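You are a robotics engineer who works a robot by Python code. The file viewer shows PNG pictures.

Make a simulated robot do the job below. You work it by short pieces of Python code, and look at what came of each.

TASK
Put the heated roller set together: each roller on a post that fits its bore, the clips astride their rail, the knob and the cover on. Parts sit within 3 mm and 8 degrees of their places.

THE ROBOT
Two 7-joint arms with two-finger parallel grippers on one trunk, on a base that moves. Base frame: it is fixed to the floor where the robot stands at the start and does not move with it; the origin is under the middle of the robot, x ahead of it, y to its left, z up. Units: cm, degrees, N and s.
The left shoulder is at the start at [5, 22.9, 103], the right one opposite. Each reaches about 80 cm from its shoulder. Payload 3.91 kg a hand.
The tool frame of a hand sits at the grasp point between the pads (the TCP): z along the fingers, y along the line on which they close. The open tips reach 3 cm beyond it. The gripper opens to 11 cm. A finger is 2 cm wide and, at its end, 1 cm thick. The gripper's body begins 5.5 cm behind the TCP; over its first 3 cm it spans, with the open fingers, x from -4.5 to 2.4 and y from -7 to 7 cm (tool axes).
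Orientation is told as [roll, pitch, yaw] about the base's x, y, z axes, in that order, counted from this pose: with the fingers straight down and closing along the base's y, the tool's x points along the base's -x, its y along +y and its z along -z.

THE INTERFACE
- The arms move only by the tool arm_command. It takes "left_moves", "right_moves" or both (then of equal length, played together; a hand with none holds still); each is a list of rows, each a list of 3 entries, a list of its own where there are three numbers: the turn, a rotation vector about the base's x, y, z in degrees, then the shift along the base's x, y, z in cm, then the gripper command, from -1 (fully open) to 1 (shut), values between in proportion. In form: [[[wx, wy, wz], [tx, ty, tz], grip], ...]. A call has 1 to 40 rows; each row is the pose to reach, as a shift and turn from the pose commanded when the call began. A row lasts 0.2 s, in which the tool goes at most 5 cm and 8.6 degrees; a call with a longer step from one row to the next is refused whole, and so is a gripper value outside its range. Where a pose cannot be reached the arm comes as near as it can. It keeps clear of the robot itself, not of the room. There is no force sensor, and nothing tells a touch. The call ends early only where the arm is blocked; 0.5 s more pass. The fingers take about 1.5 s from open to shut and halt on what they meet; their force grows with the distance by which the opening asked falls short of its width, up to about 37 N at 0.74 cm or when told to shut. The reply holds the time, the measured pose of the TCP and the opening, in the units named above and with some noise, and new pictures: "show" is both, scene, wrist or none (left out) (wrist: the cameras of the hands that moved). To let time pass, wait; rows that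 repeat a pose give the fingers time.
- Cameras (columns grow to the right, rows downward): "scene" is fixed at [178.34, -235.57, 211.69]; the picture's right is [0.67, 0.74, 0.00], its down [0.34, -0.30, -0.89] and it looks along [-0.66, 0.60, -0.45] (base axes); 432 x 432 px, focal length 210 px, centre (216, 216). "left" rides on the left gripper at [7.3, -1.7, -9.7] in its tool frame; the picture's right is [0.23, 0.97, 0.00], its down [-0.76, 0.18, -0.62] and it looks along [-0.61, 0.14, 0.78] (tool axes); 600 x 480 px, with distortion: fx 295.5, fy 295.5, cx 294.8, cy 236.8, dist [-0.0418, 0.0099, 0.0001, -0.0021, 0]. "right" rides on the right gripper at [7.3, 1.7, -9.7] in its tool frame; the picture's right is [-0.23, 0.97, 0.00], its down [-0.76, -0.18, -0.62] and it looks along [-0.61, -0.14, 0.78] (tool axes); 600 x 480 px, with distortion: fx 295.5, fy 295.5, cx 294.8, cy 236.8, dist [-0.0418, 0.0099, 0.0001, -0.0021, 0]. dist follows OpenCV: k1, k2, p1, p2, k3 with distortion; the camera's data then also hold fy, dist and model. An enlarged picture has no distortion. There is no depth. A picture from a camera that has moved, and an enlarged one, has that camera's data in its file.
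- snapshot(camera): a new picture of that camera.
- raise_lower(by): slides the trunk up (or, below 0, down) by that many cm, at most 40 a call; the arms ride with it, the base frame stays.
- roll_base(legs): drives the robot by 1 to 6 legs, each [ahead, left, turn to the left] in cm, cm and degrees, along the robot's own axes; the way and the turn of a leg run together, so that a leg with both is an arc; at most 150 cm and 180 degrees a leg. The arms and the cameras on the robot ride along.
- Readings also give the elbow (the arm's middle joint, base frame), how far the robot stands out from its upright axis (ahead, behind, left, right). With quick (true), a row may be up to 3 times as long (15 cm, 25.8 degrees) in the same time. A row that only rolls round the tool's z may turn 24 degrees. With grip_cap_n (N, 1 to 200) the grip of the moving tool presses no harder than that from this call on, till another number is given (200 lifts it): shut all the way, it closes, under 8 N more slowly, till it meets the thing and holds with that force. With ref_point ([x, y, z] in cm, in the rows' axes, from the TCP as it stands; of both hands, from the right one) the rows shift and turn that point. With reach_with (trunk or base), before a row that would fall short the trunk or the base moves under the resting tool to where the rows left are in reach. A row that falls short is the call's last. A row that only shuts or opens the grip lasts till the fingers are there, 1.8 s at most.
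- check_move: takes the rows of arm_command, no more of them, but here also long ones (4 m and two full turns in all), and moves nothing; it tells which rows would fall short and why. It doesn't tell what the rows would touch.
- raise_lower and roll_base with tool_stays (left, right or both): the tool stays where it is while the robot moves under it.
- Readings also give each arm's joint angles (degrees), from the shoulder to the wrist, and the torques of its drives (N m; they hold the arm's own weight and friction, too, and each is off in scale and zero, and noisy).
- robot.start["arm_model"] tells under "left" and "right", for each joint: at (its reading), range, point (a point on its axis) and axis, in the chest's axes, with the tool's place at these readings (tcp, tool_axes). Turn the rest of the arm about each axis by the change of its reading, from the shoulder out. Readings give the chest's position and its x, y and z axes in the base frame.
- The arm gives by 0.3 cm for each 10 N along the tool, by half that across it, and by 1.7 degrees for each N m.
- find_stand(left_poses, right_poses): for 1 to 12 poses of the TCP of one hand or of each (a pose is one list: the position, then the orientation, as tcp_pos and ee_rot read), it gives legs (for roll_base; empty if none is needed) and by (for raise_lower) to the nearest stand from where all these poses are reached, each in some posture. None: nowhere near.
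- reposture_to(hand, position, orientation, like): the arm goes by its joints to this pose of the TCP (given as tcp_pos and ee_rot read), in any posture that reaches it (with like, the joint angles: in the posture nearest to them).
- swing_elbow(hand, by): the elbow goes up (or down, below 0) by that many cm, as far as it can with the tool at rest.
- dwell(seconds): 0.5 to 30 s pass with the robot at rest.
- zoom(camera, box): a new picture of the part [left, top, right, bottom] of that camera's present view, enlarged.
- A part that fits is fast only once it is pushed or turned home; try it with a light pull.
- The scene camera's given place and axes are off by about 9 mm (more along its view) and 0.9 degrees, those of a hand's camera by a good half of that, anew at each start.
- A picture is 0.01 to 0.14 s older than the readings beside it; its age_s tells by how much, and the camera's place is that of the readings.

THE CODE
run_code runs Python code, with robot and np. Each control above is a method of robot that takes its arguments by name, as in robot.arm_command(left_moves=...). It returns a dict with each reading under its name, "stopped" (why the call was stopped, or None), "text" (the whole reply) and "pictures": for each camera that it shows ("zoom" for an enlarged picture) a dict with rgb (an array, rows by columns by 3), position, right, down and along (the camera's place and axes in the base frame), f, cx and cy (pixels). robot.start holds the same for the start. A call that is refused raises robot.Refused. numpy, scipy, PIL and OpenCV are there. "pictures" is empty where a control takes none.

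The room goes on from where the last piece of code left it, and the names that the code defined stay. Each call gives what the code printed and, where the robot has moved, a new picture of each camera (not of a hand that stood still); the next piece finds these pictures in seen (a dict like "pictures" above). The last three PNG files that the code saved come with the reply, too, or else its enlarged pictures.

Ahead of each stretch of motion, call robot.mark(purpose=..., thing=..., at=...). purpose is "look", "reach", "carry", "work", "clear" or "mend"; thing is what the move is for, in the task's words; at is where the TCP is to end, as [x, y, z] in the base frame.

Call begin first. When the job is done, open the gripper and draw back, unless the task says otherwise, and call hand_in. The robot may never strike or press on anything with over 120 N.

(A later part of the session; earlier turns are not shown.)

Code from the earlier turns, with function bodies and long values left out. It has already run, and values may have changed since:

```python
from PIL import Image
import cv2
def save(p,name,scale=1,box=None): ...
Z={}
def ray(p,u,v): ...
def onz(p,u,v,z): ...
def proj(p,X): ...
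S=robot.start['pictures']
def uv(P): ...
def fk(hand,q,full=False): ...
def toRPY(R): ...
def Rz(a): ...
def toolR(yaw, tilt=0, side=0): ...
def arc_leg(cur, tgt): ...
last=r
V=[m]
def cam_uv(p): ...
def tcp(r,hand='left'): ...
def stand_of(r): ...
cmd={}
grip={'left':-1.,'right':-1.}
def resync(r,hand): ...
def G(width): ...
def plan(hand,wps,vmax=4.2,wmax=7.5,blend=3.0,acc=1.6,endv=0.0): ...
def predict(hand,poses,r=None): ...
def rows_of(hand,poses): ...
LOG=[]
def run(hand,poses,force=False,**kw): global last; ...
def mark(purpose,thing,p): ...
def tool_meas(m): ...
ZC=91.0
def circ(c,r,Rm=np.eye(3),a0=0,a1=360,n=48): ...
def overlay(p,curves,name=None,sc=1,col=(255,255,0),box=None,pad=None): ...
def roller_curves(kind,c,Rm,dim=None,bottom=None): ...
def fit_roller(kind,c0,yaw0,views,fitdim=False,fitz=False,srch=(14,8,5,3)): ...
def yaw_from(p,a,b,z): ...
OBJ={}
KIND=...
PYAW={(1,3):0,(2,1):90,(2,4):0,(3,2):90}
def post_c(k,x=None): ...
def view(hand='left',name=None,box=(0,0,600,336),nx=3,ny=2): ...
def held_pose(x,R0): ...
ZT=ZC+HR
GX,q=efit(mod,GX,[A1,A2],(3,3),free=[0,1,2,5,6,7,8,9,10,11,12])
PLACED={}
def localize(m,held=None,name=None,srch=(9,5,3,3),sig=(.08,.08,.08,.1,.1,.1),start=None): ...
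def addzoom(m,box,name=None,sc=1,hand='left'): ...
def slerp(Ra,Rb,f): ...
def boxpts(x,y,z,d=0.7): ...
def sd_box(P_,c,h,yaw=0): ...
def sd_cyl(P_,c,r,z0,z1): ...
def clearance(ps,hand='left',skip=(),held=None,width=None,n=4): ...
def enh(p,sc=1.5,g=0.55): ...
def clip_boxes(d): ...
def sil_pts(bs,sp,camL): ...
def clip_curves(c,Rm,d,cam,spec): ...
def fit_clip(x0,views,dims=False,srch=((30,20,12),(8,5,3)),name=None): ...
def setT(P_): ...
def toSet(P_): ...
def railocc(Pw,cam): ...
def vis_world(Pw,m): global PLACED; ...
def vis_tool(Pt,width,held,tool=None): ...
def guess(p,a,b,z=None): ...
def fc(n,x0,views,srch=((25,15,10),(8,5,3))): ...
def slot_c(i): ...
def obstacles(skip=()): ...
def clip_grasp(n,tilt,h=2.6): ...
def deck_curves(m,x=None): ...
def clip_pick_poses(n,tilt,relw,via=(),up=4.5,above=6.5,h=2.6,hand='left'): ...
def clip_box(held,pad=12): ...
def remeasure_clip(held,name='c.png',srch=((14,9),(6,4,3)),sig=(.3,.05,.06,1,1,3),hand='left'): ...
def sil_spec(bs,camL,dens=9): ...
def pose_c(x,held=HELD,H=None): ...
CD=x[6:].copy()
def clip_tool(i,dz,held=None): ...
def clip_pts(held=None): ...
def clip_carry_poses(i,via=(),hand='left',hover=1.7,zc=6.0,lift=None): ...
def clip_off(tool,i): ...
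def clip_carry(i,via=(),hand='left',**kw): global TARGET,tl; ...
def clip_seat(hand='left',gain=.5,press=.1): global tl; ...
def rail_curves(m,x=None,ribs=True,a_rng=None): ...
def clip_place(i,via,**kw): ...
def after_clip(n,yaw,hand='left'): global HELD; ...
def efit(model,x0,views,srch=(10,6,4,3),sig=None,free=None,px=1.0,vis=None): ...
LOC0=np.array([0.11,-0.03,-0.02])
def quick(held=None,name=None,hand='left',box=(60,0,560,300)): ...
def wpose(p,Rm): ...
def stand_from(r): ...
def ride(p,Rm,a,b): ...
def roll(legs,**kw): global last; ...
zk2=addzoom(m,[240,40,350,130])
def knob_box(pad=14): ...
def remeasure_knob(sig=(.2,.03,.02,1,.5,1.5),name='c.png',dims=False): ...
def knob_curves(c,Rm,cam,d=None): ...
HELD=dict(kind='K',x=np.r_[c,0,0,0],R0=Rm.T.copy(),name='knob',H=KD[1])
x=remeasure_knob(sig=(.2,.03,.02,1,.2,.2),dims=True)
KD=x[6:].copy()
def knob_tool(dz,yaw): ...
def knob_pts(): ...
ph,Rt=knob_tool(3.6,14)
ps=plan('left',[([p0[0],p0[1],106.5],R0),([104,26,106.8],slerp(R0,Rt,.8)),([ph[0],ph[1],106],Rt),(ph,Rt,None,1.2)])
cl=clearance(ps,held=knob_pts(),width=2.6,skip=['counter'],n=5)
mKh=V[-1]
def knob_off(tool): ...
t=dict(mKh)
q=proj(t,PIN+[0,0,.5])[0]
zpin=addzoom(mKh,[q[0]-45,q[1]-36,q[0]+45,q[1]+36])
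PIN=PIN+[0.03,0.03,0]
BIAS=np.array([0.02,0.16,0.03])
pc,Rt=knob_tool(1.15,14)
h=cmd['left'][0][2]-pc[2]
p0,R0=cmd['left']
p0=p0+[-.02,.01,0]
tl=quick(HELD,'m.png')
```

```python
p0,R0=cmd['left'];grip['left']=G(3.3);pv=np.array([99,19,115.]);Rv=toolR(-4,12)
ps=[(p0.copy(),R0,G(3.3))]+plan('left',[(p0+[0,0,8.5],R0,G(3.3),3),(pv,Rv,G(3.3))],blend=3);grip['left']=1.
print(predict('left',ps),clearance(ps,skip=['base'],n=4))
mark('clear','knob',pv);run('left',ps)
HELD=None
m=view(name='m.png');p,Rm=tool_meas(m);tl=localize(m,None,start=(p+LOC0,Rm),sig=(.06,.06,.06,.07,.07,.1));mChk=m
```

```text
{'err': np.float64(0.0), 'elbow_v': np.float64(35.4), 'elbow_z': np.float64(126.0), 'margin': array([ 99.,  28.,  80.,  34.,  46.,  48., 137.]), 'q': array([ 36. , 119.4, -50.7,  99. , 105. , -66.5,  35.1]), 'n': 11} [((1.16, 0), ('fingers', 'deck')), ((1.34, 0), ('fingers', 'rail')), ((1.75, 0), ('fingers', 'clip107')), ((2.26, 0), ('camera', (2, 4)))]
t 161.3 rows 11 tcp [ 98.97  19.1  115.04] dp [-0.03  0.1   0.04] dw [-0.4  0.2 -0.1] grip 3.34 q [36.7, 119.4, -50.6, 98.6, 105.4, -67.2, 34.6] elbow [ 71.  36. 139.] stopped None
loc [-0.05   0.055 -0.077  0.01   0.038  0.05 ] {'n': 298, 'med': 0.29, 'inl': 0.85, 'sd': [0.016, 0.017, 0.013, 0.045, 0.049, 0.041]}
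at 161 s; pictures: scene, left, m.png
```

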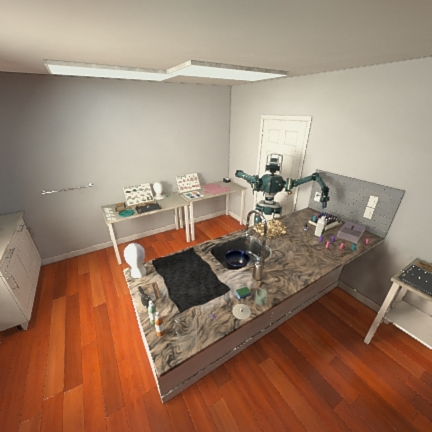

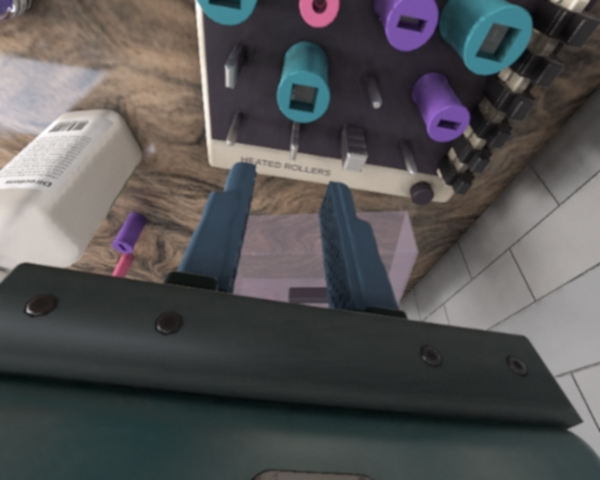

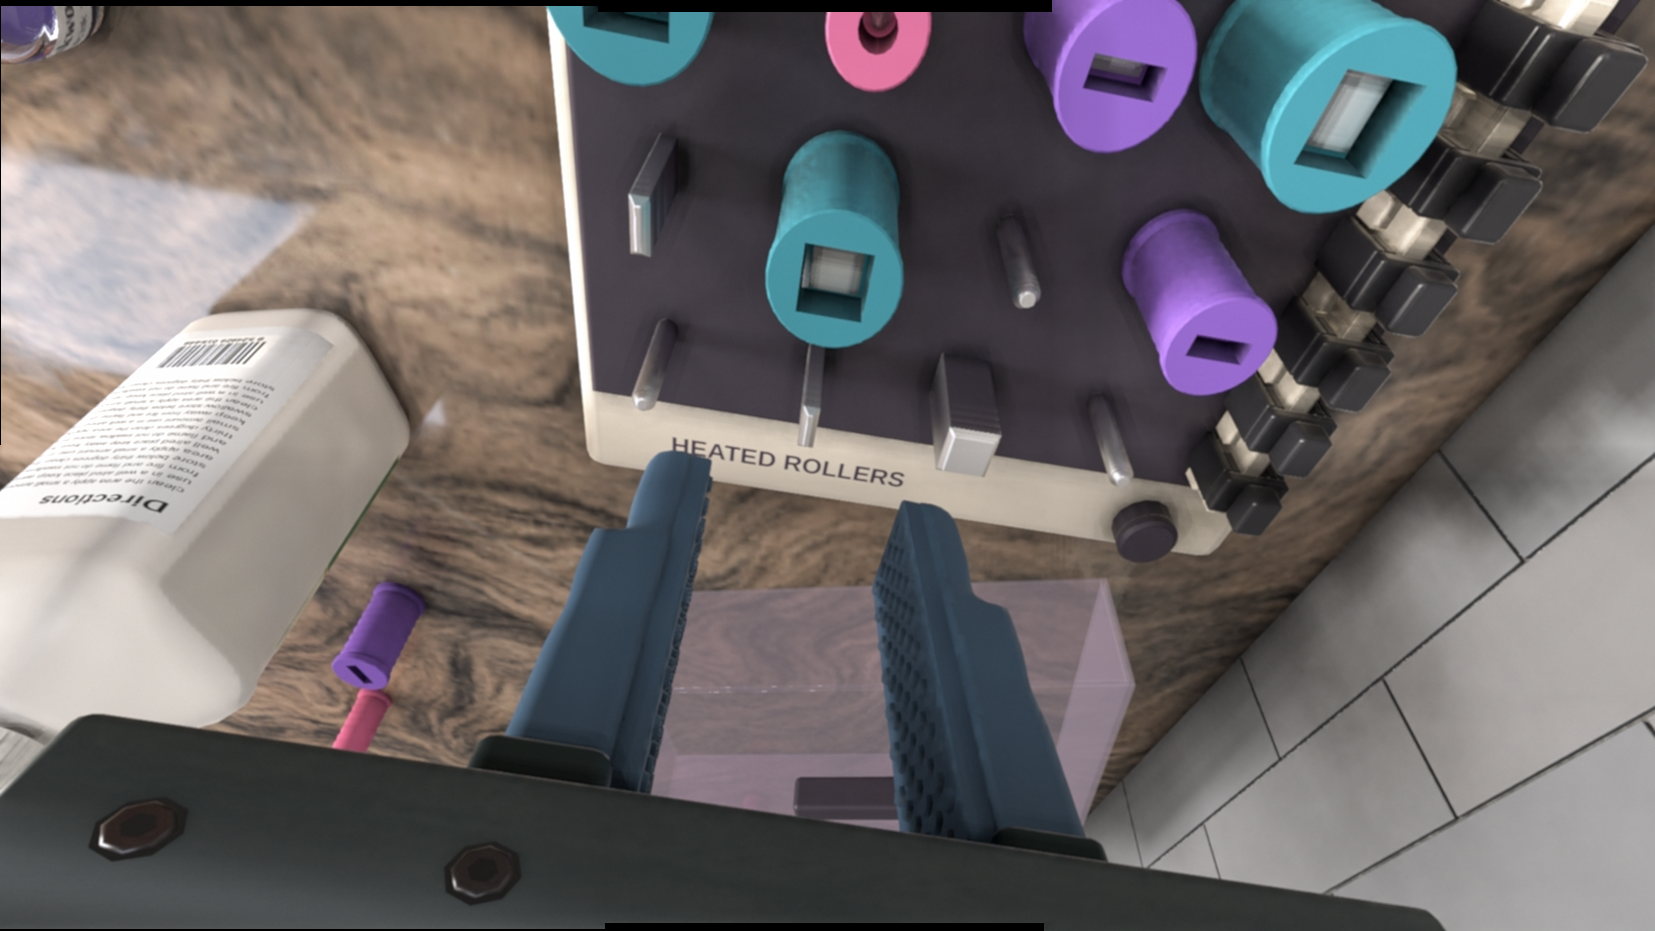

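```python
zA=addzoom(m,[495,0,600,105]);zB=addzoom(m,[455,70,560,165]);zC=addzoom(m,[400,135,505,215])
ims=[]
def check_clips(pairs):
    for i,z in pairs:
        c0=slot_c(i);sp=sil_spec(clip_boxes(CD),Rz(GX[2]).T@(z['position']-c0),12)
        sp=[s_ for s_ in sp if s_[0]>=4]   # bridge and tab
        mod=lambda x,p: clip_curves(c0+[x[0],x[1],0],Rz(GX[2]+x[2]),CD,p['position'],sp)
        x,q=efit(mod,[0,0,0],[z],(12,7,4),sig=np.array([.2,.1,3]));print('clip',i,x.round(2),q['med'],q['inl'])
        a=overlay(dict(z,rgb=enh(z,1)),mod(x,z),pad=30,col=(255,0,0));ims.append(cv2.resize(a,(300,300)))
check_clips([(1,zA),(2,zA),(3,zB),(4,zB),(5,zC),(6,zC)]);save(np.hstack(ims),'c.png')
for k in PLACED:
    kind=KIND[k];c=post_c(k)+[0,0,GX[5]+6];q_=proj(m,c)[0]
    if q_[1]<25: continue
    x,q=fit_roller(kind,c,GX[2]+PYAW.get(k,0),[m],fitz=True,srch=(8,5,3));print(k,(x[:3]-c).round(2),'yaw %.1f'%(x[3]-GX[2]-PYAW.get(k,0)),q['med'],q['inl'])
x,q=efit(lambda x,p: knob_curves(PIN+[x[0],x[1],KD[1]+x[2]],np.eye(3),p['position']),[0,0,0],[zC],(8,5,3),sig=np.array([.1,.1,.1]));print('knob',x.round(2),q)
x,q=fit_roller('V',onz(m,361,674,ZT),yaw_from(m,(349,668),(372,680),ZT)-90,[m],srch=(6,4,3));print('V4',x[:4].round(2),q);OBJ['V4']=x[:4]
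print('P3 foot',onz(m,372,702,ZC).round(2))
print('cover foot',onz(m,1108,578,ZC).round(2),onz(m,700,592,ZC).round(2))
```

```text
clip 1 [-0.11  0.02  0.02] 0.3 0.87
clip 2 [-0.1  -0.07 -0.9 ] 0.56 0.59
clip 3 [-0.06 -0.08 -1.06] 0.61 0.84
clip 4 [-0.12 -0.07 -1.18] 0.44 0.75
clip 5 [-0.08 -0.06 -0.52] 0.62 0.75
clip 6 [ 0.02  0.01 -0.68] 0.23 0.74
(2, 2) [ 0.04 -0.05  0.01] yaw -0.1 0.26 0.76
(1, 3) [-0.02  0.01 -0.08] yaw -0.0 0.43 0.78
(1, 4) [-0.01  0.08 -0.1 ] yaw -0.1 0.21 0.76
(2, 4) [ 0.   -0.02 -0.05] yaw 0.2 0.33 0.85
(1, 2) [-0.13 -0.1   0.61] yaw 0.0 0.31 0.88
knob [-0.03 -0.05  0.03] {'n': 84, 'med': 0.54, 'inl': 0.83, 'sd': [0.048, 0.037, 0.06]}
V4 [128.77  -3.14  97.45 -66.62] {'n': 87, 'med': 0.25, 'inl': 0.93, 'sd': [0.019, 0.015, 2.84]}
P3 foot [141.48  -8.36  91.45]
cover foot [118.37  38.18  91.45] [124.36  15.36  91.45]
at 161 s; pictures: c.png
```

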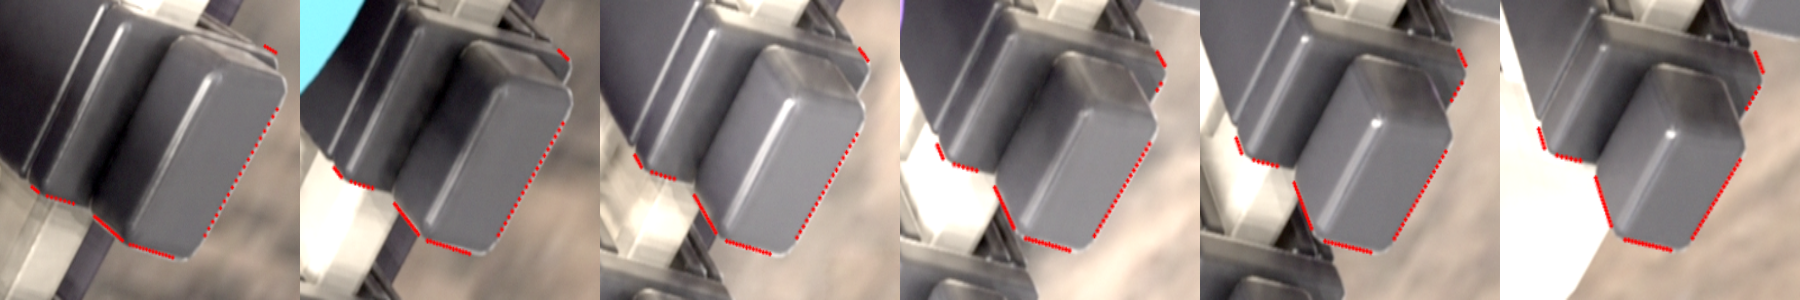

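```python
zP=addzoom(m,[285,0,355,45]);c=post_c((1,2))+[0,0,GX[5]+6]
mS=[v for v in V if v.get('z') and any(z is zk2 for z in v['z'])][0]
x,q=fit_roller('P',c,0,[zP],fitz=True,srch=(14,8,4,3));print('zoom',(x[:3]-c).round(2),q)
p,Rm=tool_meas(mS);localize(mS,None,start=(p+LOC0,Rm),sig=(.06,.06,.06,.07,.07,.1))
x,q=fit_roller('P',c,0,[zP,mS],fitz=True,srch=(8,5,3));print('both',(x[:3]-c).round(2),q)
a=overlay(zP,roller_curves('P',c,np.eye(3)),col=(0,255,0));b=overlay(mS,roller_curves('P',c,np.eye(3))+[circ(c-[0,0,6],1.095)],pad=25,sc=2.5,col=(0,255,0))
save(np.hstack([a,cv2.resize(b,(int(b.shape[1]*a.shape[0]/b.shape[0]),a.shape[0]))]),'c.png')
```

```text
zoom [-0.19 -0.1   0.88] {'n': 62, 'med': 0.95, 'inl': 0.52, 'sd': [0.011, 0.003, 0.041]}
loc [-0.048 -0.08  -0.047 -0.024  0.005 -0.004] {'n': 40, 'med': 0.21, 'inl': 0.62, 'sd': [0.04, 0.051, 0.047, 0.067, 0.069, 0.083]}
both [-0.09 -0.08  0.52] {'n': 65, 'med': 1.5, 'inl': 0.38, 'sd': [0.01, 0.004, 0.044]}
at 161 s; pictures: c.png
```

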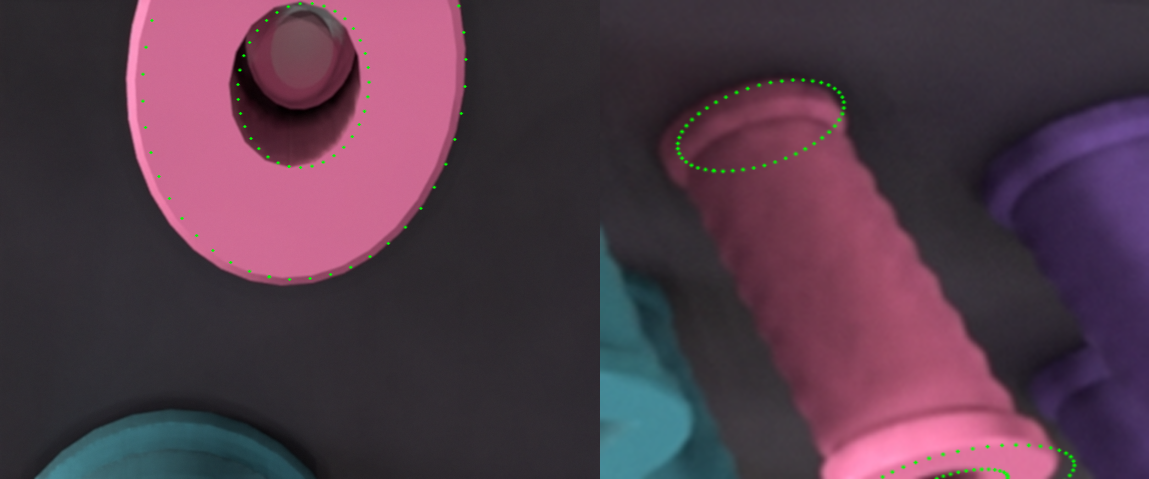

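```python
st=stand_of(last)
def body2w(p,Rm,st): return Rz(st[2])@np.array(p,float)+[st[0],st[1],0],Rz(st[2])@Rm
resync(last,'right')
pl,Rl=body2w([46,17,121],toolR(0,15),st);prr,Rr_=body2w([38,-17,121],toolR(0,18),st)
psl=plan('left',[([88,2,119],slerp(cmd['left'][1],Rl,.4)),(pl,Rl)]);psr=plan('right',[(prr,Rr_)])
for h,ps in(('left',psl),('right',psr)):
    pr=predict(h,ps);print(h,pr,'elbow in body',fk(h,pr['q'],True)[2][3].round(1))
print(clearance(psl,n=3))
sc=cam_uv(S['scene']);print('visible floor',[onz(sc,*p,0)[:2].round() for p in[(0,431),(100,431),(216,431),(330,431),(431,431),(0,340),(431,350)]])
Zr=cam_uv(Z['room'])
def Rm_(u,v,z): return onz(Zr,u/2.3,v/2.3,z).round(1)
print('head foot',Rm_(115,525,ZC),'faucet foot',Rm_(470,533,ZC),'glass',Rm_(482,605,ZC),'jug',Rm_(262,730,ZC),'bottles',Rm_(182,700,ZC),Rm_(160,665,ZC))
def top_at(u,v,foot):
    o,d=ray(Zr,u/2.3,v/2.3);t=((foot[:2]-o[:2])@d[:2])/(d[:2]@d[:2]);return (o+t*d).round(1)
print('head top',top_at(100,430,Rm_(115,525,ZC)),'faucet top',top_at(475,335,Rm_(470,533,ZC)),'jug top',top_at(250,660,Rm_(262,730,ZC)))
```

```text
left {'err': np.float64(0.01), 'elbow_v': np.float64(35.5), 'elbow_z': np.float64(137.4), 'margin': array([ 28.,   1.,  98.,  21.,  48.,  33., 112.]), 'q': array([-37.7, 146.2,  46.2, 109.7, 114.7, -62.7,  57.9]), 'n': 14} elbow in body [22.3 38.9 20.2]
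right {'err': np.float64(0.0), 'elbow_v': np.float64(-42.5), 'elbow_z': np.float64(142.8), 'margin': array([34., 57., 32., 15., 86., 23., 58.]), 'q': array([ 135.7,   47.9, -115.3,  128.7,  -78. ,   75.8, -104.8]), 'n': 8} elbow in body [ 21.1 -44.7  15.2]
[((10.3, 0), ('fingers', (2, 2))), ((10.57, 0), ('fingers', (1, 1))), ((10.76, 0), ('fingers', (1, 2)))]
visible floor [array([  79., -301.]), array([ 117., -238.]), array([ 162., -165.]), array([206., -93.]), array([245., -29.]), array([ -12., -319.]), array([223.,  47.])]
head foot [  74.7 -185.1   91.4] faucet foot [ 127.2 -105.    91.4] glass [ 146.6 -118.3   91.4] jug [ 146.6 -174.4   91.4] bottles [ 132.7 -185.6   91.4] [ 122.7 -187.1   91.4]
head top [  74.8 -183.8  122.1] faucet top [ 124.4 -107.8  149.8] jug top [ 146.3 -175.3  111.9]
at 161 s; pictures: none, as the robot has not moved
```

```python
for tgt,yw,tt in[([46,17,118],0,15),([44,28,120],15,15),([50,24,120],10,20),([42,32,119],20,15),([54,18,118],5,20)]:
    pl,Rl=body2w(tgt,toolR(yw,tt),st);ps=plan('left',[(pl,Rl)]);pr=predict('left',ps);print(tgt,pl.round(),pr['margin'],pr['q'],fk('left',pr['q'],True)[2][3].round(1),clearance(ps,n=1))
route=[(10,-45,-90),(10,-190,-90),(60,-240,0),(152,-240,0),(205,-187,90),(205,-110,90),(187,-46,150),(160,-31,180)]
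def sweep(start,route,pts):
    out=[];cur=start
    for tg in route:
        a,l,t=arc_leg(cur,tg);print(np.round([a,l,t],1),end=' ');p=np.array(cur[:2],float);h=cur[2]
        for k in range(30):
            p=p+Rz(h+t/60)[:2,:2]@[a/30,l/30];h+=t/30;out.append(pts@Rz(h).T+[p[0],p[1],0])
        cur=tg
    print();return np.vstack(out)
ROOM={'counter':lambda P_:sd_box(P_,np.array([106.7,-72,89.5]),np.array([47.5,123,2])),'cabinet':lambda P_:sd_box(P_,np.array([93,-72,44]),np.array([34,121,44])),'wall':lambda P_:49.4-P_[:,1],
 'faucet':lambda P_:sd_cyl(P_,(118,-104),16,ZC,150),'head':lambda P_:sd_cyl(P_,(75,-184),10,ZC,124),'jug':lambda P_:sd_cyl(P_,(146,-175),8,ZC,115),'side table':lambda P_:sd_box(P_,np.array([231,22,45]),np.array([50,27,45])),
 'doorknob':lambda P_:sd_cyl(P_,(26,46),3.5,98,105),'back tables':lambda P_:sd_box(P_,np.array([-102,-75,40]),np.array([30,122,40])),'sideboard':lambda P_:sd_box(P_,np.array([-70,-320,45]),np.array([62,28,45])),'bottle':lambda P_:sd_cyl(P_,(113.9,-3.3),5,ZC,114)}
BODY=np.vstack([boxpts((-29.5,-8),(-15,15),(84,103),4),boxpts((-23,-6),(-21.5,21.5),(80,99),4),boxpts((-22,3),(-13,13),(84,104),4),boxpts((-20,6),(-21,21),(60,80),5),boxpts((-20,13),(-21,21),(0,60),6),boxpts((-15,15),(-35,35),(112,140),6)])
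ARMS=np.vstack([boxpts((15,35),(-52,-37),(135,150),5),boxpts((15,38),(30,50),(135,152),5),boxpts((26,44),(-25,-9),(117,145),5),boxpts((38,56),(16,32),(116,145),5)])
for nm,pts in(('body',BODY),('arms',ARMS)):
    Wd=sweep(st[:3],route,pts);print(nm,{k:round(float(f(Wd).min()),1) for k,f in ROOM.items()})
```

```text
[46, 17, 118] [ 74. -23. 118.] [ 26.   0.  98.  21.  53.  33. 109.] [-40.  146.9  44.  111.6 111.3 -58.5  60.5] [23.3 38.7 19.6] [((10.22, 0), ('fingers', (2, 2)))]
[44, 28, 120] [ 82. -15. 120.] [ 38.  15.  98.  25.  55.  32. 110.] [-28.  132.4  32.9 115.1 109.2 -65.7  62.3] [16.7 45.  18.4] [((10.26, 0), ('fingers', (2, 2)))]
[50, 24, 120] [ 82. -22. 120.] [ 29.   6.  98.  28.  57.  30. 110.] [-37.4 141.5  38.8 106.  107.5 -59.8  60.6] [21.4 41.2 19. ] [((10.25, 0), ('fingers', (2, 2)))]
[42, 32, 119] [ 84. -11. 119.] [ 43.  22.  98.  24.  59.  31. 108.] [-22.8 125.   27.2 118.6 104.7 -68.3  64.3] [13.8 47.8 16.4] [((10.25, 0), ('fingers', (2, 2)))]
[54, 18, 118] [ 80. -29. 118.] [ 13.   0.  93.  28.  57.  29. 109.] [-53.1 146.9  53.8  96.4 101.6 -64.   60.8] [27.2 38.5 15.2] [((10.21, 0), ('fingers', (2, 2)))]
[ 37.6 -37.4 -38.9] [145.  -0.   0.] [78.5 -0.  90. ] [92.  0.  0.] [83.3  0.  90. ] [77.  0.  0.] [ 67.5 -17.2  60. ] [30.3 -7.6 30. ] 
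body {'counter': 2.8, 'cabinet': 2.3, 'wall': 15.9, 'faucet': 30.6, 'head': 11.0, 'jug': 16.0, 'side table': 4.5, 'doorknob': 9.7, 'back tables': 55.8, 'sideboard': 42.4, 'bottle': 26.1}
[ 37.6 -37.4 -38.9] [145.  -0.   0.] [78.5 -0.  90. ] [92.  0.  0.] [83.3  0.  90. ] [77.  0.  0.] [ 67.5 -17.2  60. ] [30.3 -7.6 30. ] 
arms {'counter': 24.5, 'cabinet': 28.0, 'wall': 26.5, 'faucet': 7.3, 'head': 11.0, 'jug': 20.1, 'side table': 27.3, 'doorknob': 60.0, 'back tables': 62.6, 'sideboard': 44.7, 'bottle': 3.0}
at 161 s; pictures: none, as the robot has not moved
```

```python
def run2(psl,psr,**kw):
    global last
    n=max(len(psl),len(psr));psl=psl+[psl[-1]]*(n-len(psl));psr=psr+[psr[-1]]*(n-len(psr))
    r=robot.arm_command(left_moves=rows_of('left',psl),right_moves=rows_of('right',psr),**kw);last=r
    for h,ps in(('left',psl),('right',psr)):
        cmd[h]=(ps[-1][0].copy(),ps[-1][1].copy());grip[h]=ps[-1][2];print(h,(tcp(r,h)[0]-cmd[h][0]).round(2),r[h+'_joint angles'],uv(r[h+'_elbow']).round(0))
    print(r['t'],r['stopped'],r['stands out']);return r
pl,Rl=body2w([44,27,120],toolR(15,15),st)
psl=plan('left',[(pl,Rl)]);psr=plan('right',[(prr,Rr_)])
mark('reach','the rollers on the far side of the counter',[122,-14,121])
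run2(psl,psr)
cur=stand_of(last)[:3];legs=[]
for tg in route[:3]: legs.append(arc_leg(cur,tg));cur=tg
r=roll(legs)
```

```text
left [-0.15  0.14  0.13] [-27.8, 134.4, 32.9, 115.5, 110.7, -64.5, 63.3] [ 77.  16. 147.]
right [ 0.06  0.2  -0.01] [135.3, 47.8, -115.1, 128.7, -78.2, 75.8, -104.6] [ 11. -42. 143.]
164.2 None [47.0, 29.5, 51.7, 51.4]
stand [  61.33 -235.52    5.07  127.73] dt 14.5 stopped None out [47.2, 29.5, 51.7, 51.4] [('left', array([-0.18, -0.04,  0.2 ])), ('right', array([-0.04,  0.16, -0.07]))]
at 179 s; pictures: scene, right, left
```

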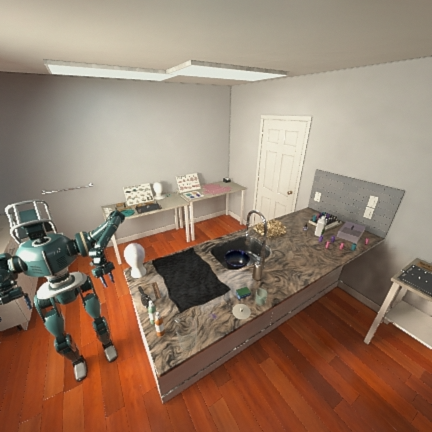

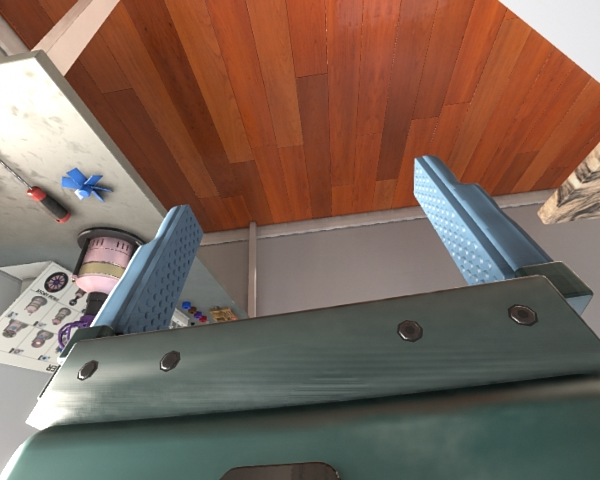

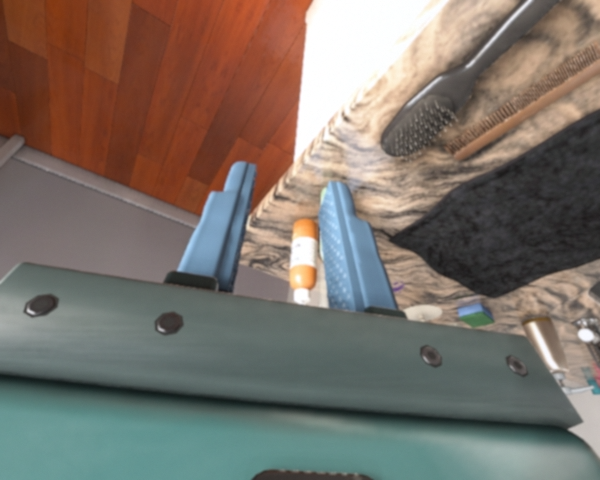

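```python
import inspect
S_={c:robot.snapshot(camera=c)['pictures'][c] for c in('scene','left','right')}
save(S_['scene'],'s.png',2.2);Image.fromarray(enh(S_['left'],1.6,0.7)).save('l.png');Image.fromarray(enh(S_['right'],1.6,0.7)).save('r.png')
for c in S_: 
    q=cam_uv(S_[c]);print(c,q['position'].round(1),q['along'].round(2))
print(BODY.shape,ARMS.shape)
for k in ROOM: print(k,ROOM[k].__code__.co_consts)
```

```text
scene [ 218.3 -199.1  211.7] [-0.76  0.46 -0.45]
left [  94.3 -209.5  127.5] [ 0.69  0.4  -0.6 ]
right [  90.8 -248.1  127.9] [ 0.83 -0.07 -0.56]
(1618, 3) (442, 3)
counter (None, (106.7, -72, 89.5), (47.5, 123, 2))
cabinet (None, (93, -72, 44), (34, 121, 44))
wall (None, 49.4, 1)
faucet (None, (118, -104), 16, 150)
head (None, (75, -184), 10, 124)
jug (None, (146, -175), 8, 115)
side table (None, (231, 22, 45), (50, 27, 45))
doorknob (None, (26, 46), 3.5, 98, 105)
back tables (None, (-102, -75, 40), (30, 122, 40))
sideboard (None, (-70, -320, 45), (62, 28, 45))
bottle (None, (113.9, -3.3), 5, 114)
at 179 s; pictures: s.png, l.png, r.png
```

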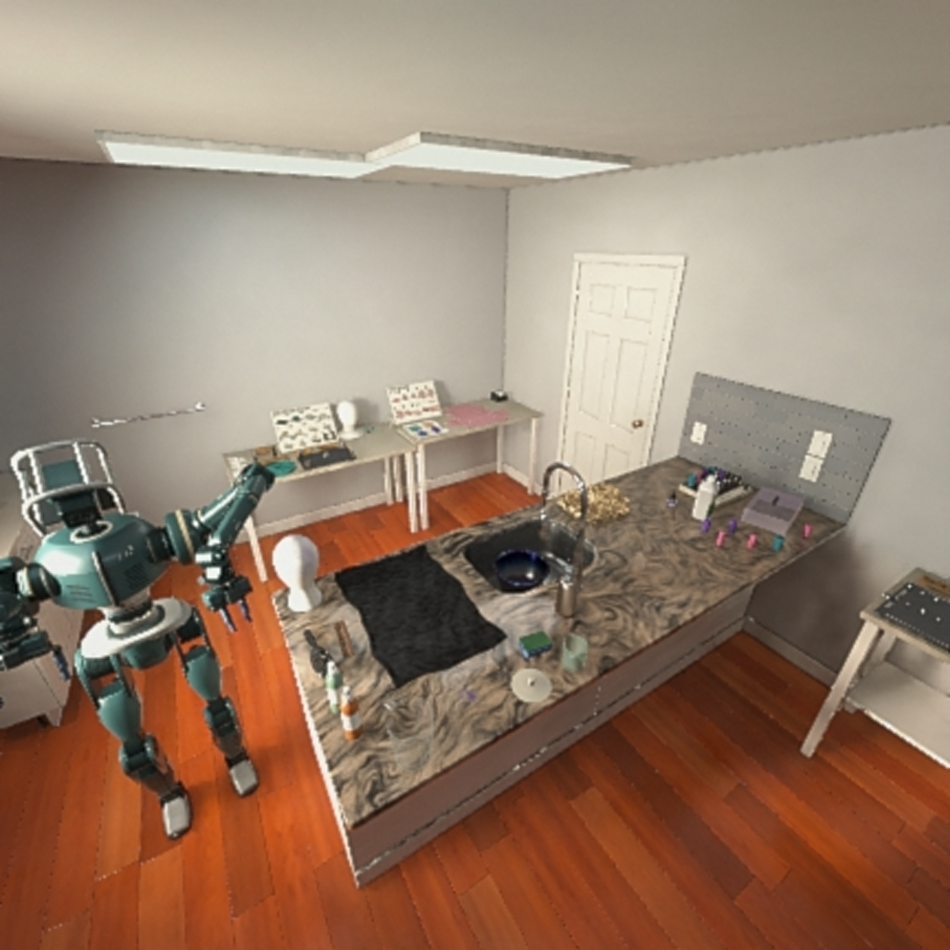

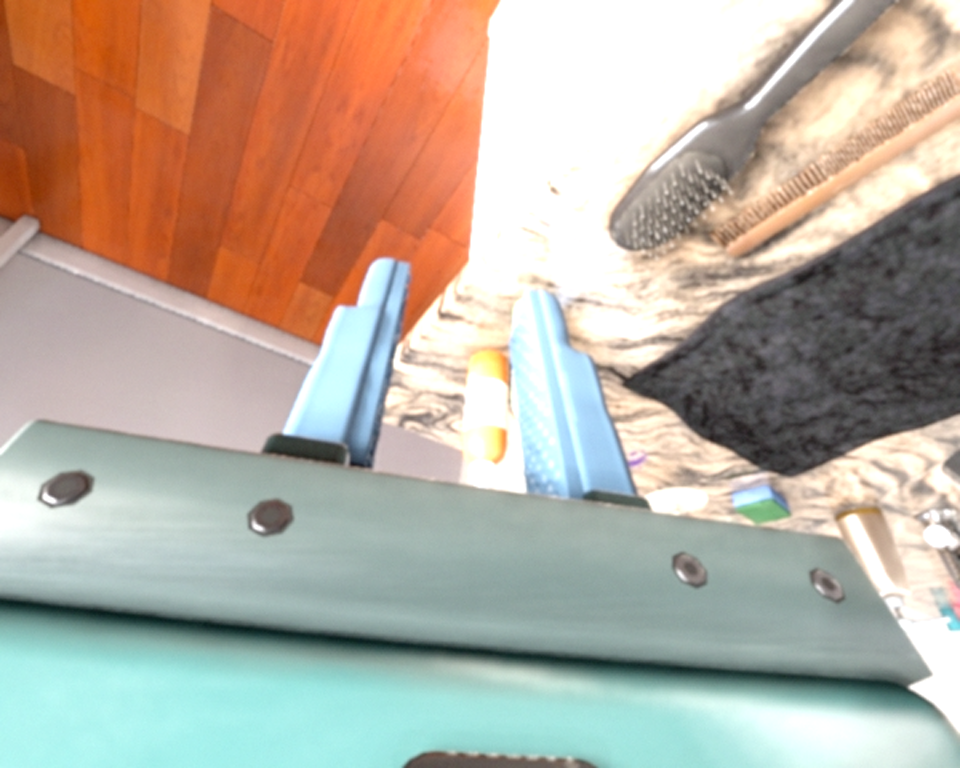

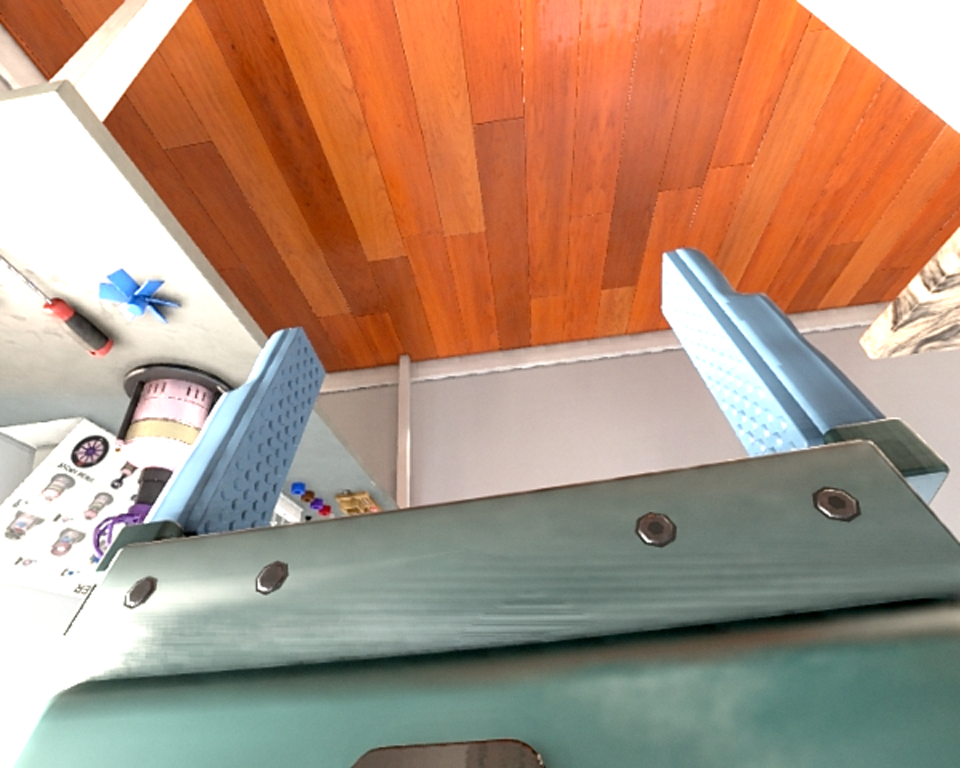

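```python
R_=cam_uv(S_['right']);L_=cam_uv(S_['left'])
for nm,px in dict(base1=(325,373),base2=(600,340),base3=(888,303),leg=(405,356)).items(): print(nm,onz(R_,px[0]/1.6,px[1]/1.6,0).round(1))
for nm,px in dict(base1=(40,232),base2=(320,344),leg=(28,219)).items(): print('L',nm,onz(L_,px[0]/1.6,px[1]/1.6,0).round(1))
for z in(70,75,80,85,90):
    print(z,[onz(R_,px[0]/1.6,px[1]/1.6,z).round(1)[:2] for px in [(68,80),(265,335),(398,508),(0,100)]])
for px in[(795,0),(960,135),(862,340),(878,357)]: print('counter',px,onz(R_,px[0]/1.6,px[1]/1.6,91.4).round(1),onz(R_,px[0]/1.6,px[1]/1.6,87.5).round(1),onz(R_,px[0]/1.6,px[1]/1.6,0).round(1))
for px in[(488,30),(468,260),(400,345)]: print('L counter',px,onz(L_,px[0]/1.6,px[1]/1.6,91.4).round(1))
print('left upper-left thing',onz(R_,45/1.6,80/1.6,0),onz(R_,0,25/1.6,0))
```

```text
base1 [ 259.5 -329.8   -0. ]
base2 [ 262.7 -204.1    0. ]
base3 [263.7 -75.9   0. ]
leg [ 255.1 -291.1    0. ]
L base1 [ 260.6 -289.6    0. ]
L base2 [ 258.9 -188.8   -0. ]
L leg [ 256.4 -292.7    0. ]
70 [array([ 108.4, -290.9]), array([ 153.2, -291. ]), array([ 252.2, -292.2]), array([ 109. , -299.7])]
75 [array([ 106.9, -287.2]), array([ 147.8, -287.3]), array([ 238.2, -288.4]), array([ 107.4, -295.2])]
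80 [array([ 105.4, -283.5]), array([ 142.4, -283.6]), array([ 224.3, -284.6]), array([ 105.8, -290.8])]
85 [array([ 103.9, -279.8]), array([ 137. , -279.9]), array([ 210.4, -280.8]), array([ 104.3, -286.3])]
90 [array([ 102.4, -276.1]), array([ 131.6, -276.2]), array([ 196.4, -277. ]), array([ 102.7, -281.9])]
counter (795, 0) [ 104.9 -225.5   91.4] [ 106.4 -223.1   87.5] [ 140.3 -168.8    0. ]
counter (960, 135) [ 117.2 -206.1   91.4] [ 120.  -201.6   87.5] [ 183.4 -100.8    0. ]
counter (862, 340) [ 147.9 -198.1   91.4] [ 154.  -192.7   87.5] [291.  -72.7   0. ]
counter (878, 357) [ 153.1 -192.9   91.4] [ 159.8 -187.    87.5] [309.2 -54.4   0. ]
L counter (488, 30) [ 103.6 -204.9   91.4]
L counter (468, 260) [ 120.1 -195.9   91.4]
L counter (400, 345) [ 135.3 -195.8   91.4]
left upper-left thing [ 128.81698248 -347.77266265    0.        ] [ 117.38626727 -347.74329206   -0.        ]
at 179 s; pictures: none, as the robot has not moved
```

```python
print({k:(v if k not in('text','pictures') else '...') for k,v in last.items()})
print(legs,cur,route)
print(robot.start['text'][:2500])
print(BODY.min(0),BODY.max(0),ARMS.min(0),ARMS.max(0))
```

```text
{'stopped': None, 'text': '...', 't': 178.7, 'left_tcp_pos': [63.68, -220.04, 120.2], 'left_ee_rot': [-0.2, -14.8, 9.5], 'left_grip_width': 3.34, 'left_joint angles': [-27.9, 134.5, 32.9, 115.4, 110.6, -64.4, 63.3], 'left_joint torques': [13.65, 3.83, 4.3, -2.89, -0.08, 0.15, -0.04], 'left_elbow': [38.17, -200.11, 146.68], 'right_tcp_pos': [53.71, -263.1, 120.93], 'right_ee_rot': [0.0, -18.0, -5.3], 'right_grip_width': 10.97, 'right_joint angles': [135.3, 47.8, -115.1, 128.7, -78.2, 75.8, -104.6], 'right_joint torques': [9.1, -1.94, 4.79, -2.99, -0.3, -0.15, 0.01], 'right_elbow': [34.52, -289.44, 143.19], 'trunk travel left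 (down, up)': [-49.7, 0.6], 'robot x, y, heading': [17.57, -242.82, -5.5], 'stands out': [47.2, 29.5, 51.7, 51.4], 'chest position': [17.38, -242.75, 127.73], 'chest axes': [[0.9955, -0.0947, -0.001], [0.0947, 0.9955, 0.0001], [0.001, -0.0002, 1.0]], 'cut short': 'leg 3', 'pictures': '...'}
[[37.71087266713723, -37.341885250416084, -38.90010353663436], [145.0, -3.219646771412954e-14, 0.0], [78.53981633974483, -1.7962522764744456e-14, 90.0]] (60, -240, 0) [(10, -45, -90), (10, -190, -90), (60, -240, 0), (152, -240, 0), (205, -187, 90), (205, -110, 90), (187, -46, 150), (160, -31, 180)]
t: 0.0
left_tcp_pos: [47.6, 12.13, 116.92]
left_ee_rot: [0.0, 0.0, 0.1]
left_grip_width: 10.96
left_joint angles: [129.8, 17.8, -94.4, 59.5, 120.3, -115.2, 47.3]
left_joint torques: [18.78, 0.4, 3.61, -2.05, 0.04, 0.05, -0.04]
left_elbow: [28.31, 30.43, 121.93]
right_tcp_pos: [33.28, -11.59, 122.66]
right_ee_rot: [0.0, 0.0, 0.0]
right_grip_width: 10.97
right_joint angles: [149.0, 25.8, -97.9, 80.3, -38.4, 115.2, -117.2]
right_joint torques: [8.64, -0.44, 3.36, -4.06, 0.02, -0.01, -0.01]
right_elbow: [20.14, -34.45, 127.55]
trunk travel left (down, up): [-25.0, 25.3]
robot x, y, heading: [-0.28, -0.31, 0.3]
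stands out: [52.5, 29.5, 37.0, 41.3]
chest position: [0.04, -0.01, 103.02]
chest axes: [[1.0, 0.0, 0.0], [0.0, 1.0, 0.0], [0.0, 0.0, 1.0]]
[-29.5 -35.    0. ] [ 15.  35. 140.] [ 15. -52. 116.] [ 56.  50. 152.]
at 179 s; pictures: none, as the robot has not moved
```

```python
a0=robot.start['pictures']['scene']['rgb'].astype(float);a1=S_['scene']['rgb'].astype(float)
d=np.abs(cv2.GaussianBlur(a0,(0,0),0.8)-cv2.GaussianBlur(a1,(0,0),0.8)).max(2)
im=np.hstack([a0,a1,np.repeat((d*4).clip(0,255)[...,None],3,2)]).astype(np.uint8)
save(im[130:420],'d.png',1.5)
z=robot.zoom(camera='scene',box=[0,180,200,380])['pictures']['zoom'];save(z,'z.png',1.5)
print(LOG[-3:] if len(str(LOG[-3:]))<3000 else len(LOG))
```

```text
65
at 179 s; pictures: d.png, z.png
```

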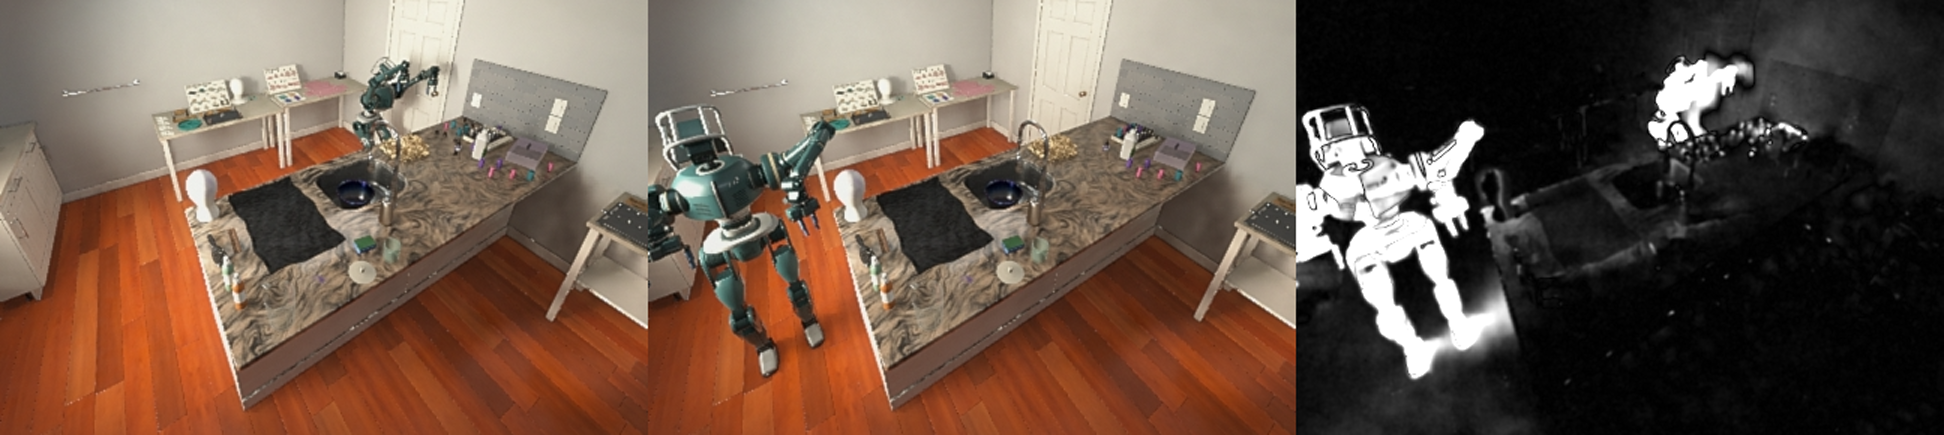

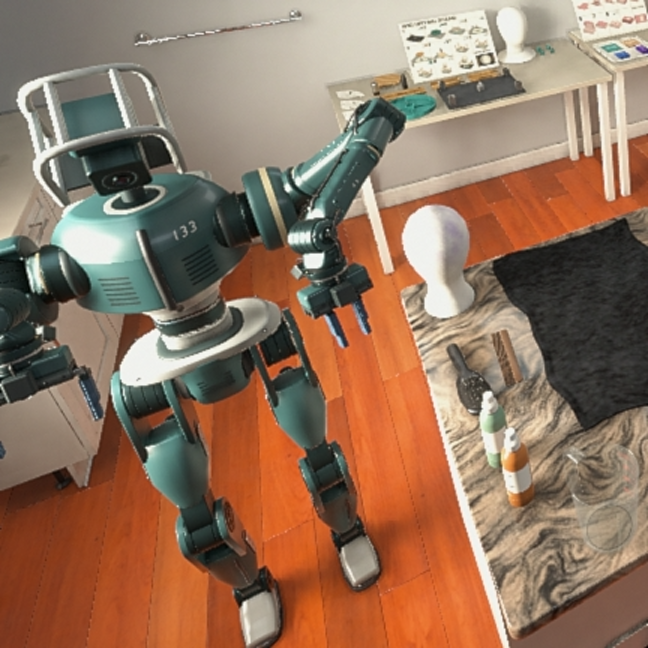

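```python
ROOM['toy table']=lambda P:sd_box(P,(183,-317,40),(78,33,40),0)
ROOM['toy things']=lambda P:sd_box(P,(183,-322,55),(78,30,55),0)
ROOM['far wall']=lambda P:258-P[:,0]
cur=stand_of(last)[:3]
route=[(148,-240,0),(196,-192,90),(196,-105,90)]
for nm,pts in(('body',BODY),('arms',ARMS)):
    Wd=sweep(cur,route,pts);print(nm,{k:round(float(f(Wd).min()),1) for k,f in ROOM.items()})
```

```text
[86.4 -8.3 -5.1] [75.4  0.  90. ] [87.  0.  0.] 
body {'counter': 19.6, 'cabinet': 20.5, 'wall': 139.4, 'faucet': 27.0, 'head': 5.4, 'jug': 7.0, 'side table': 87.0, 'doorknob': 188.3, 'back tables': 108.8, 'sideboard': 58.9, 'bottle': 93.7, 'toy table': 18.8, 'toy things': 15.8, 'far wall': 25.7}
[86.4 -8.3 -5.1] [75.4  0.  90. ] [87.  0.  0.] 
arms {'counter': 24.8, 'cabinet': 28.6, 'wall': 98.4, 'faucet': 12.0, 'head': 11.0, 'jug': 18.0, 'side table': 51.1, 'doorknob': 164.1, 'back tables': 156.9, 'sideboard': 102.2, 'bottle': 62.8, 'toy table': 41.6, 'toy things': 25.0, 'far wall': 4.1}
at 179 s; pictures: none, as the robot has not moved
```

```python
cur=stand_of(last)[:3]
route=[(147,-239,0),(192,-194,90)]
legs=[];c_=cur
for tg in route: legs.append(arc_leg(c_,tg));c_=tg
print(np.round(legs,1))
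mark('reach','the rollers on the far side of the counter',(129,-3,110))
r=roll(legs);print(r.get('cut short'))
```

```text
[[85.5 -7.3 -5.1]
 [70.7  0.  90. ]]
stand [ 189.85 -190.26   92.35  127.76] dt 8.2 stopped None out [47.1, 29.5, 51.7, 51.4] [('left', array([ 0.09, -0.24,  0.17])), ('right', array([ 0.06, -0.08,  0.05]))]
leg 2
at 187 s; pictures: scene, right, left
```

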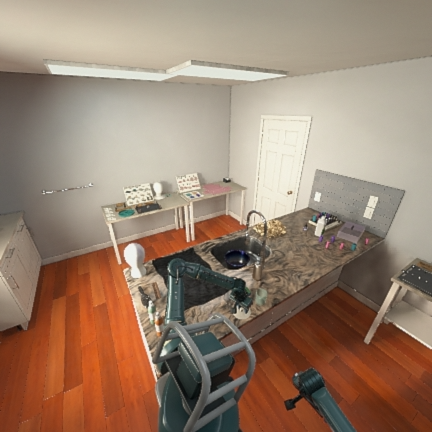

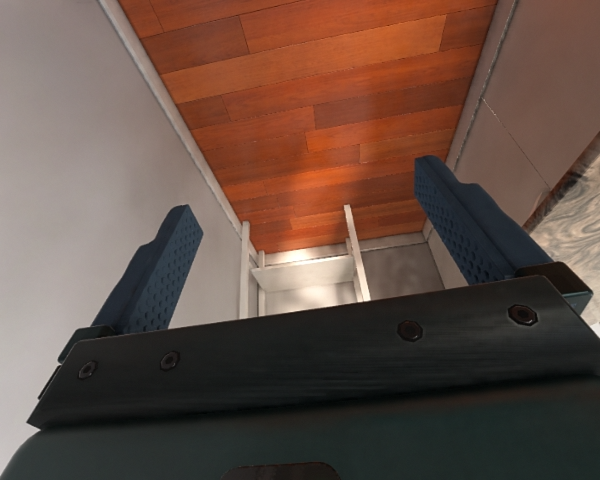

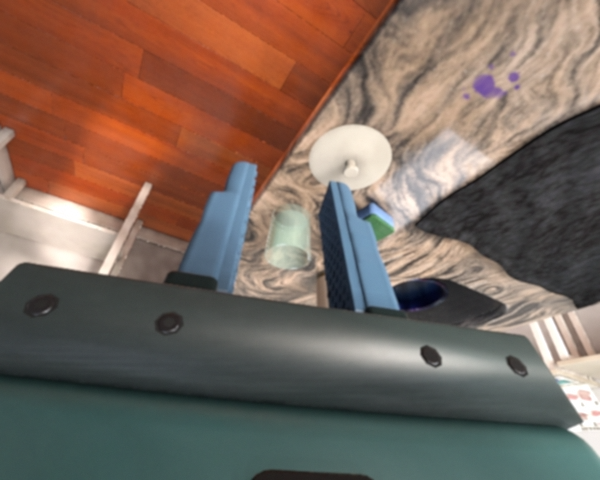

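```python
Rr1=cam_uv(seen['right']);Ll1=cam_uv(seen['left'])
zr_=robot.zoom(camera='right',box=[220,160,460,340])['pictures']['zoom'];Image.fromarray(enh(zr_,1.6,0.7)).save('zr.png');print(zr_['rgb'].shape)
zl_=robot.zoom(camera='left',box=[0,100,260,300])['pictures']['zoom'];Image.fromarray(enh(zl_,1.6,0.7)).save('zl.png')
zs_=robot.zoom(camera='scene',box=[300,200,432,350])['pictures']['zoom'];save(zs_,'zs.png',1.5)
print(last['text'])
```

```text
(479, 600, 3)
t: 186.9
left_tcp_pos: [131.56, -174.42, 120.17]
left_ee_rot: [-0.2, -14.8, 96.9]
left_grip_width: 3.34
left_joint angles: [-27.9, 134.5, 32.9, 115.4, 110.6, -64.4, 63.3]
left_joint torques: [13.67, 3.83, 4.17, -2.81, -0.11, 0.16, -0.03]
left_elbow: [110.4, -198.83, 146.65]
right_tcp_pos: [174.26, -186.43, 121.05]
right_ee_rot: [0.0, -18.0, 81.8]
right_grip_width: 10.97
right_joint angles: [135.3, 47.8, -115.1, 128.7, -78.2, 75.8, -104.6]
right_joint torques: [9.05, -2.1, 4.86, -2.7, -0.32, -0.12, -0.02]
right_elbow: [199.32, -206.95, 142.74]
trunk travel left (down, up): [-49.7, 0.6]
robot x, y, heading: [152.0, -221.54, 82.0]
stands out: [47.1, 29.5, 51.7, 51.4]
chest position: [152.0, -221.67, 127.76]
chest axes: [[0.1417, 0.9899, -0.0005], [-0.9899, 0.1417, -0.0002], [-0.0001, 0.0005, 1.0]]
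cut short: leg 2
at 187 s; pictures: zr.png, zl.png, zs.png
```

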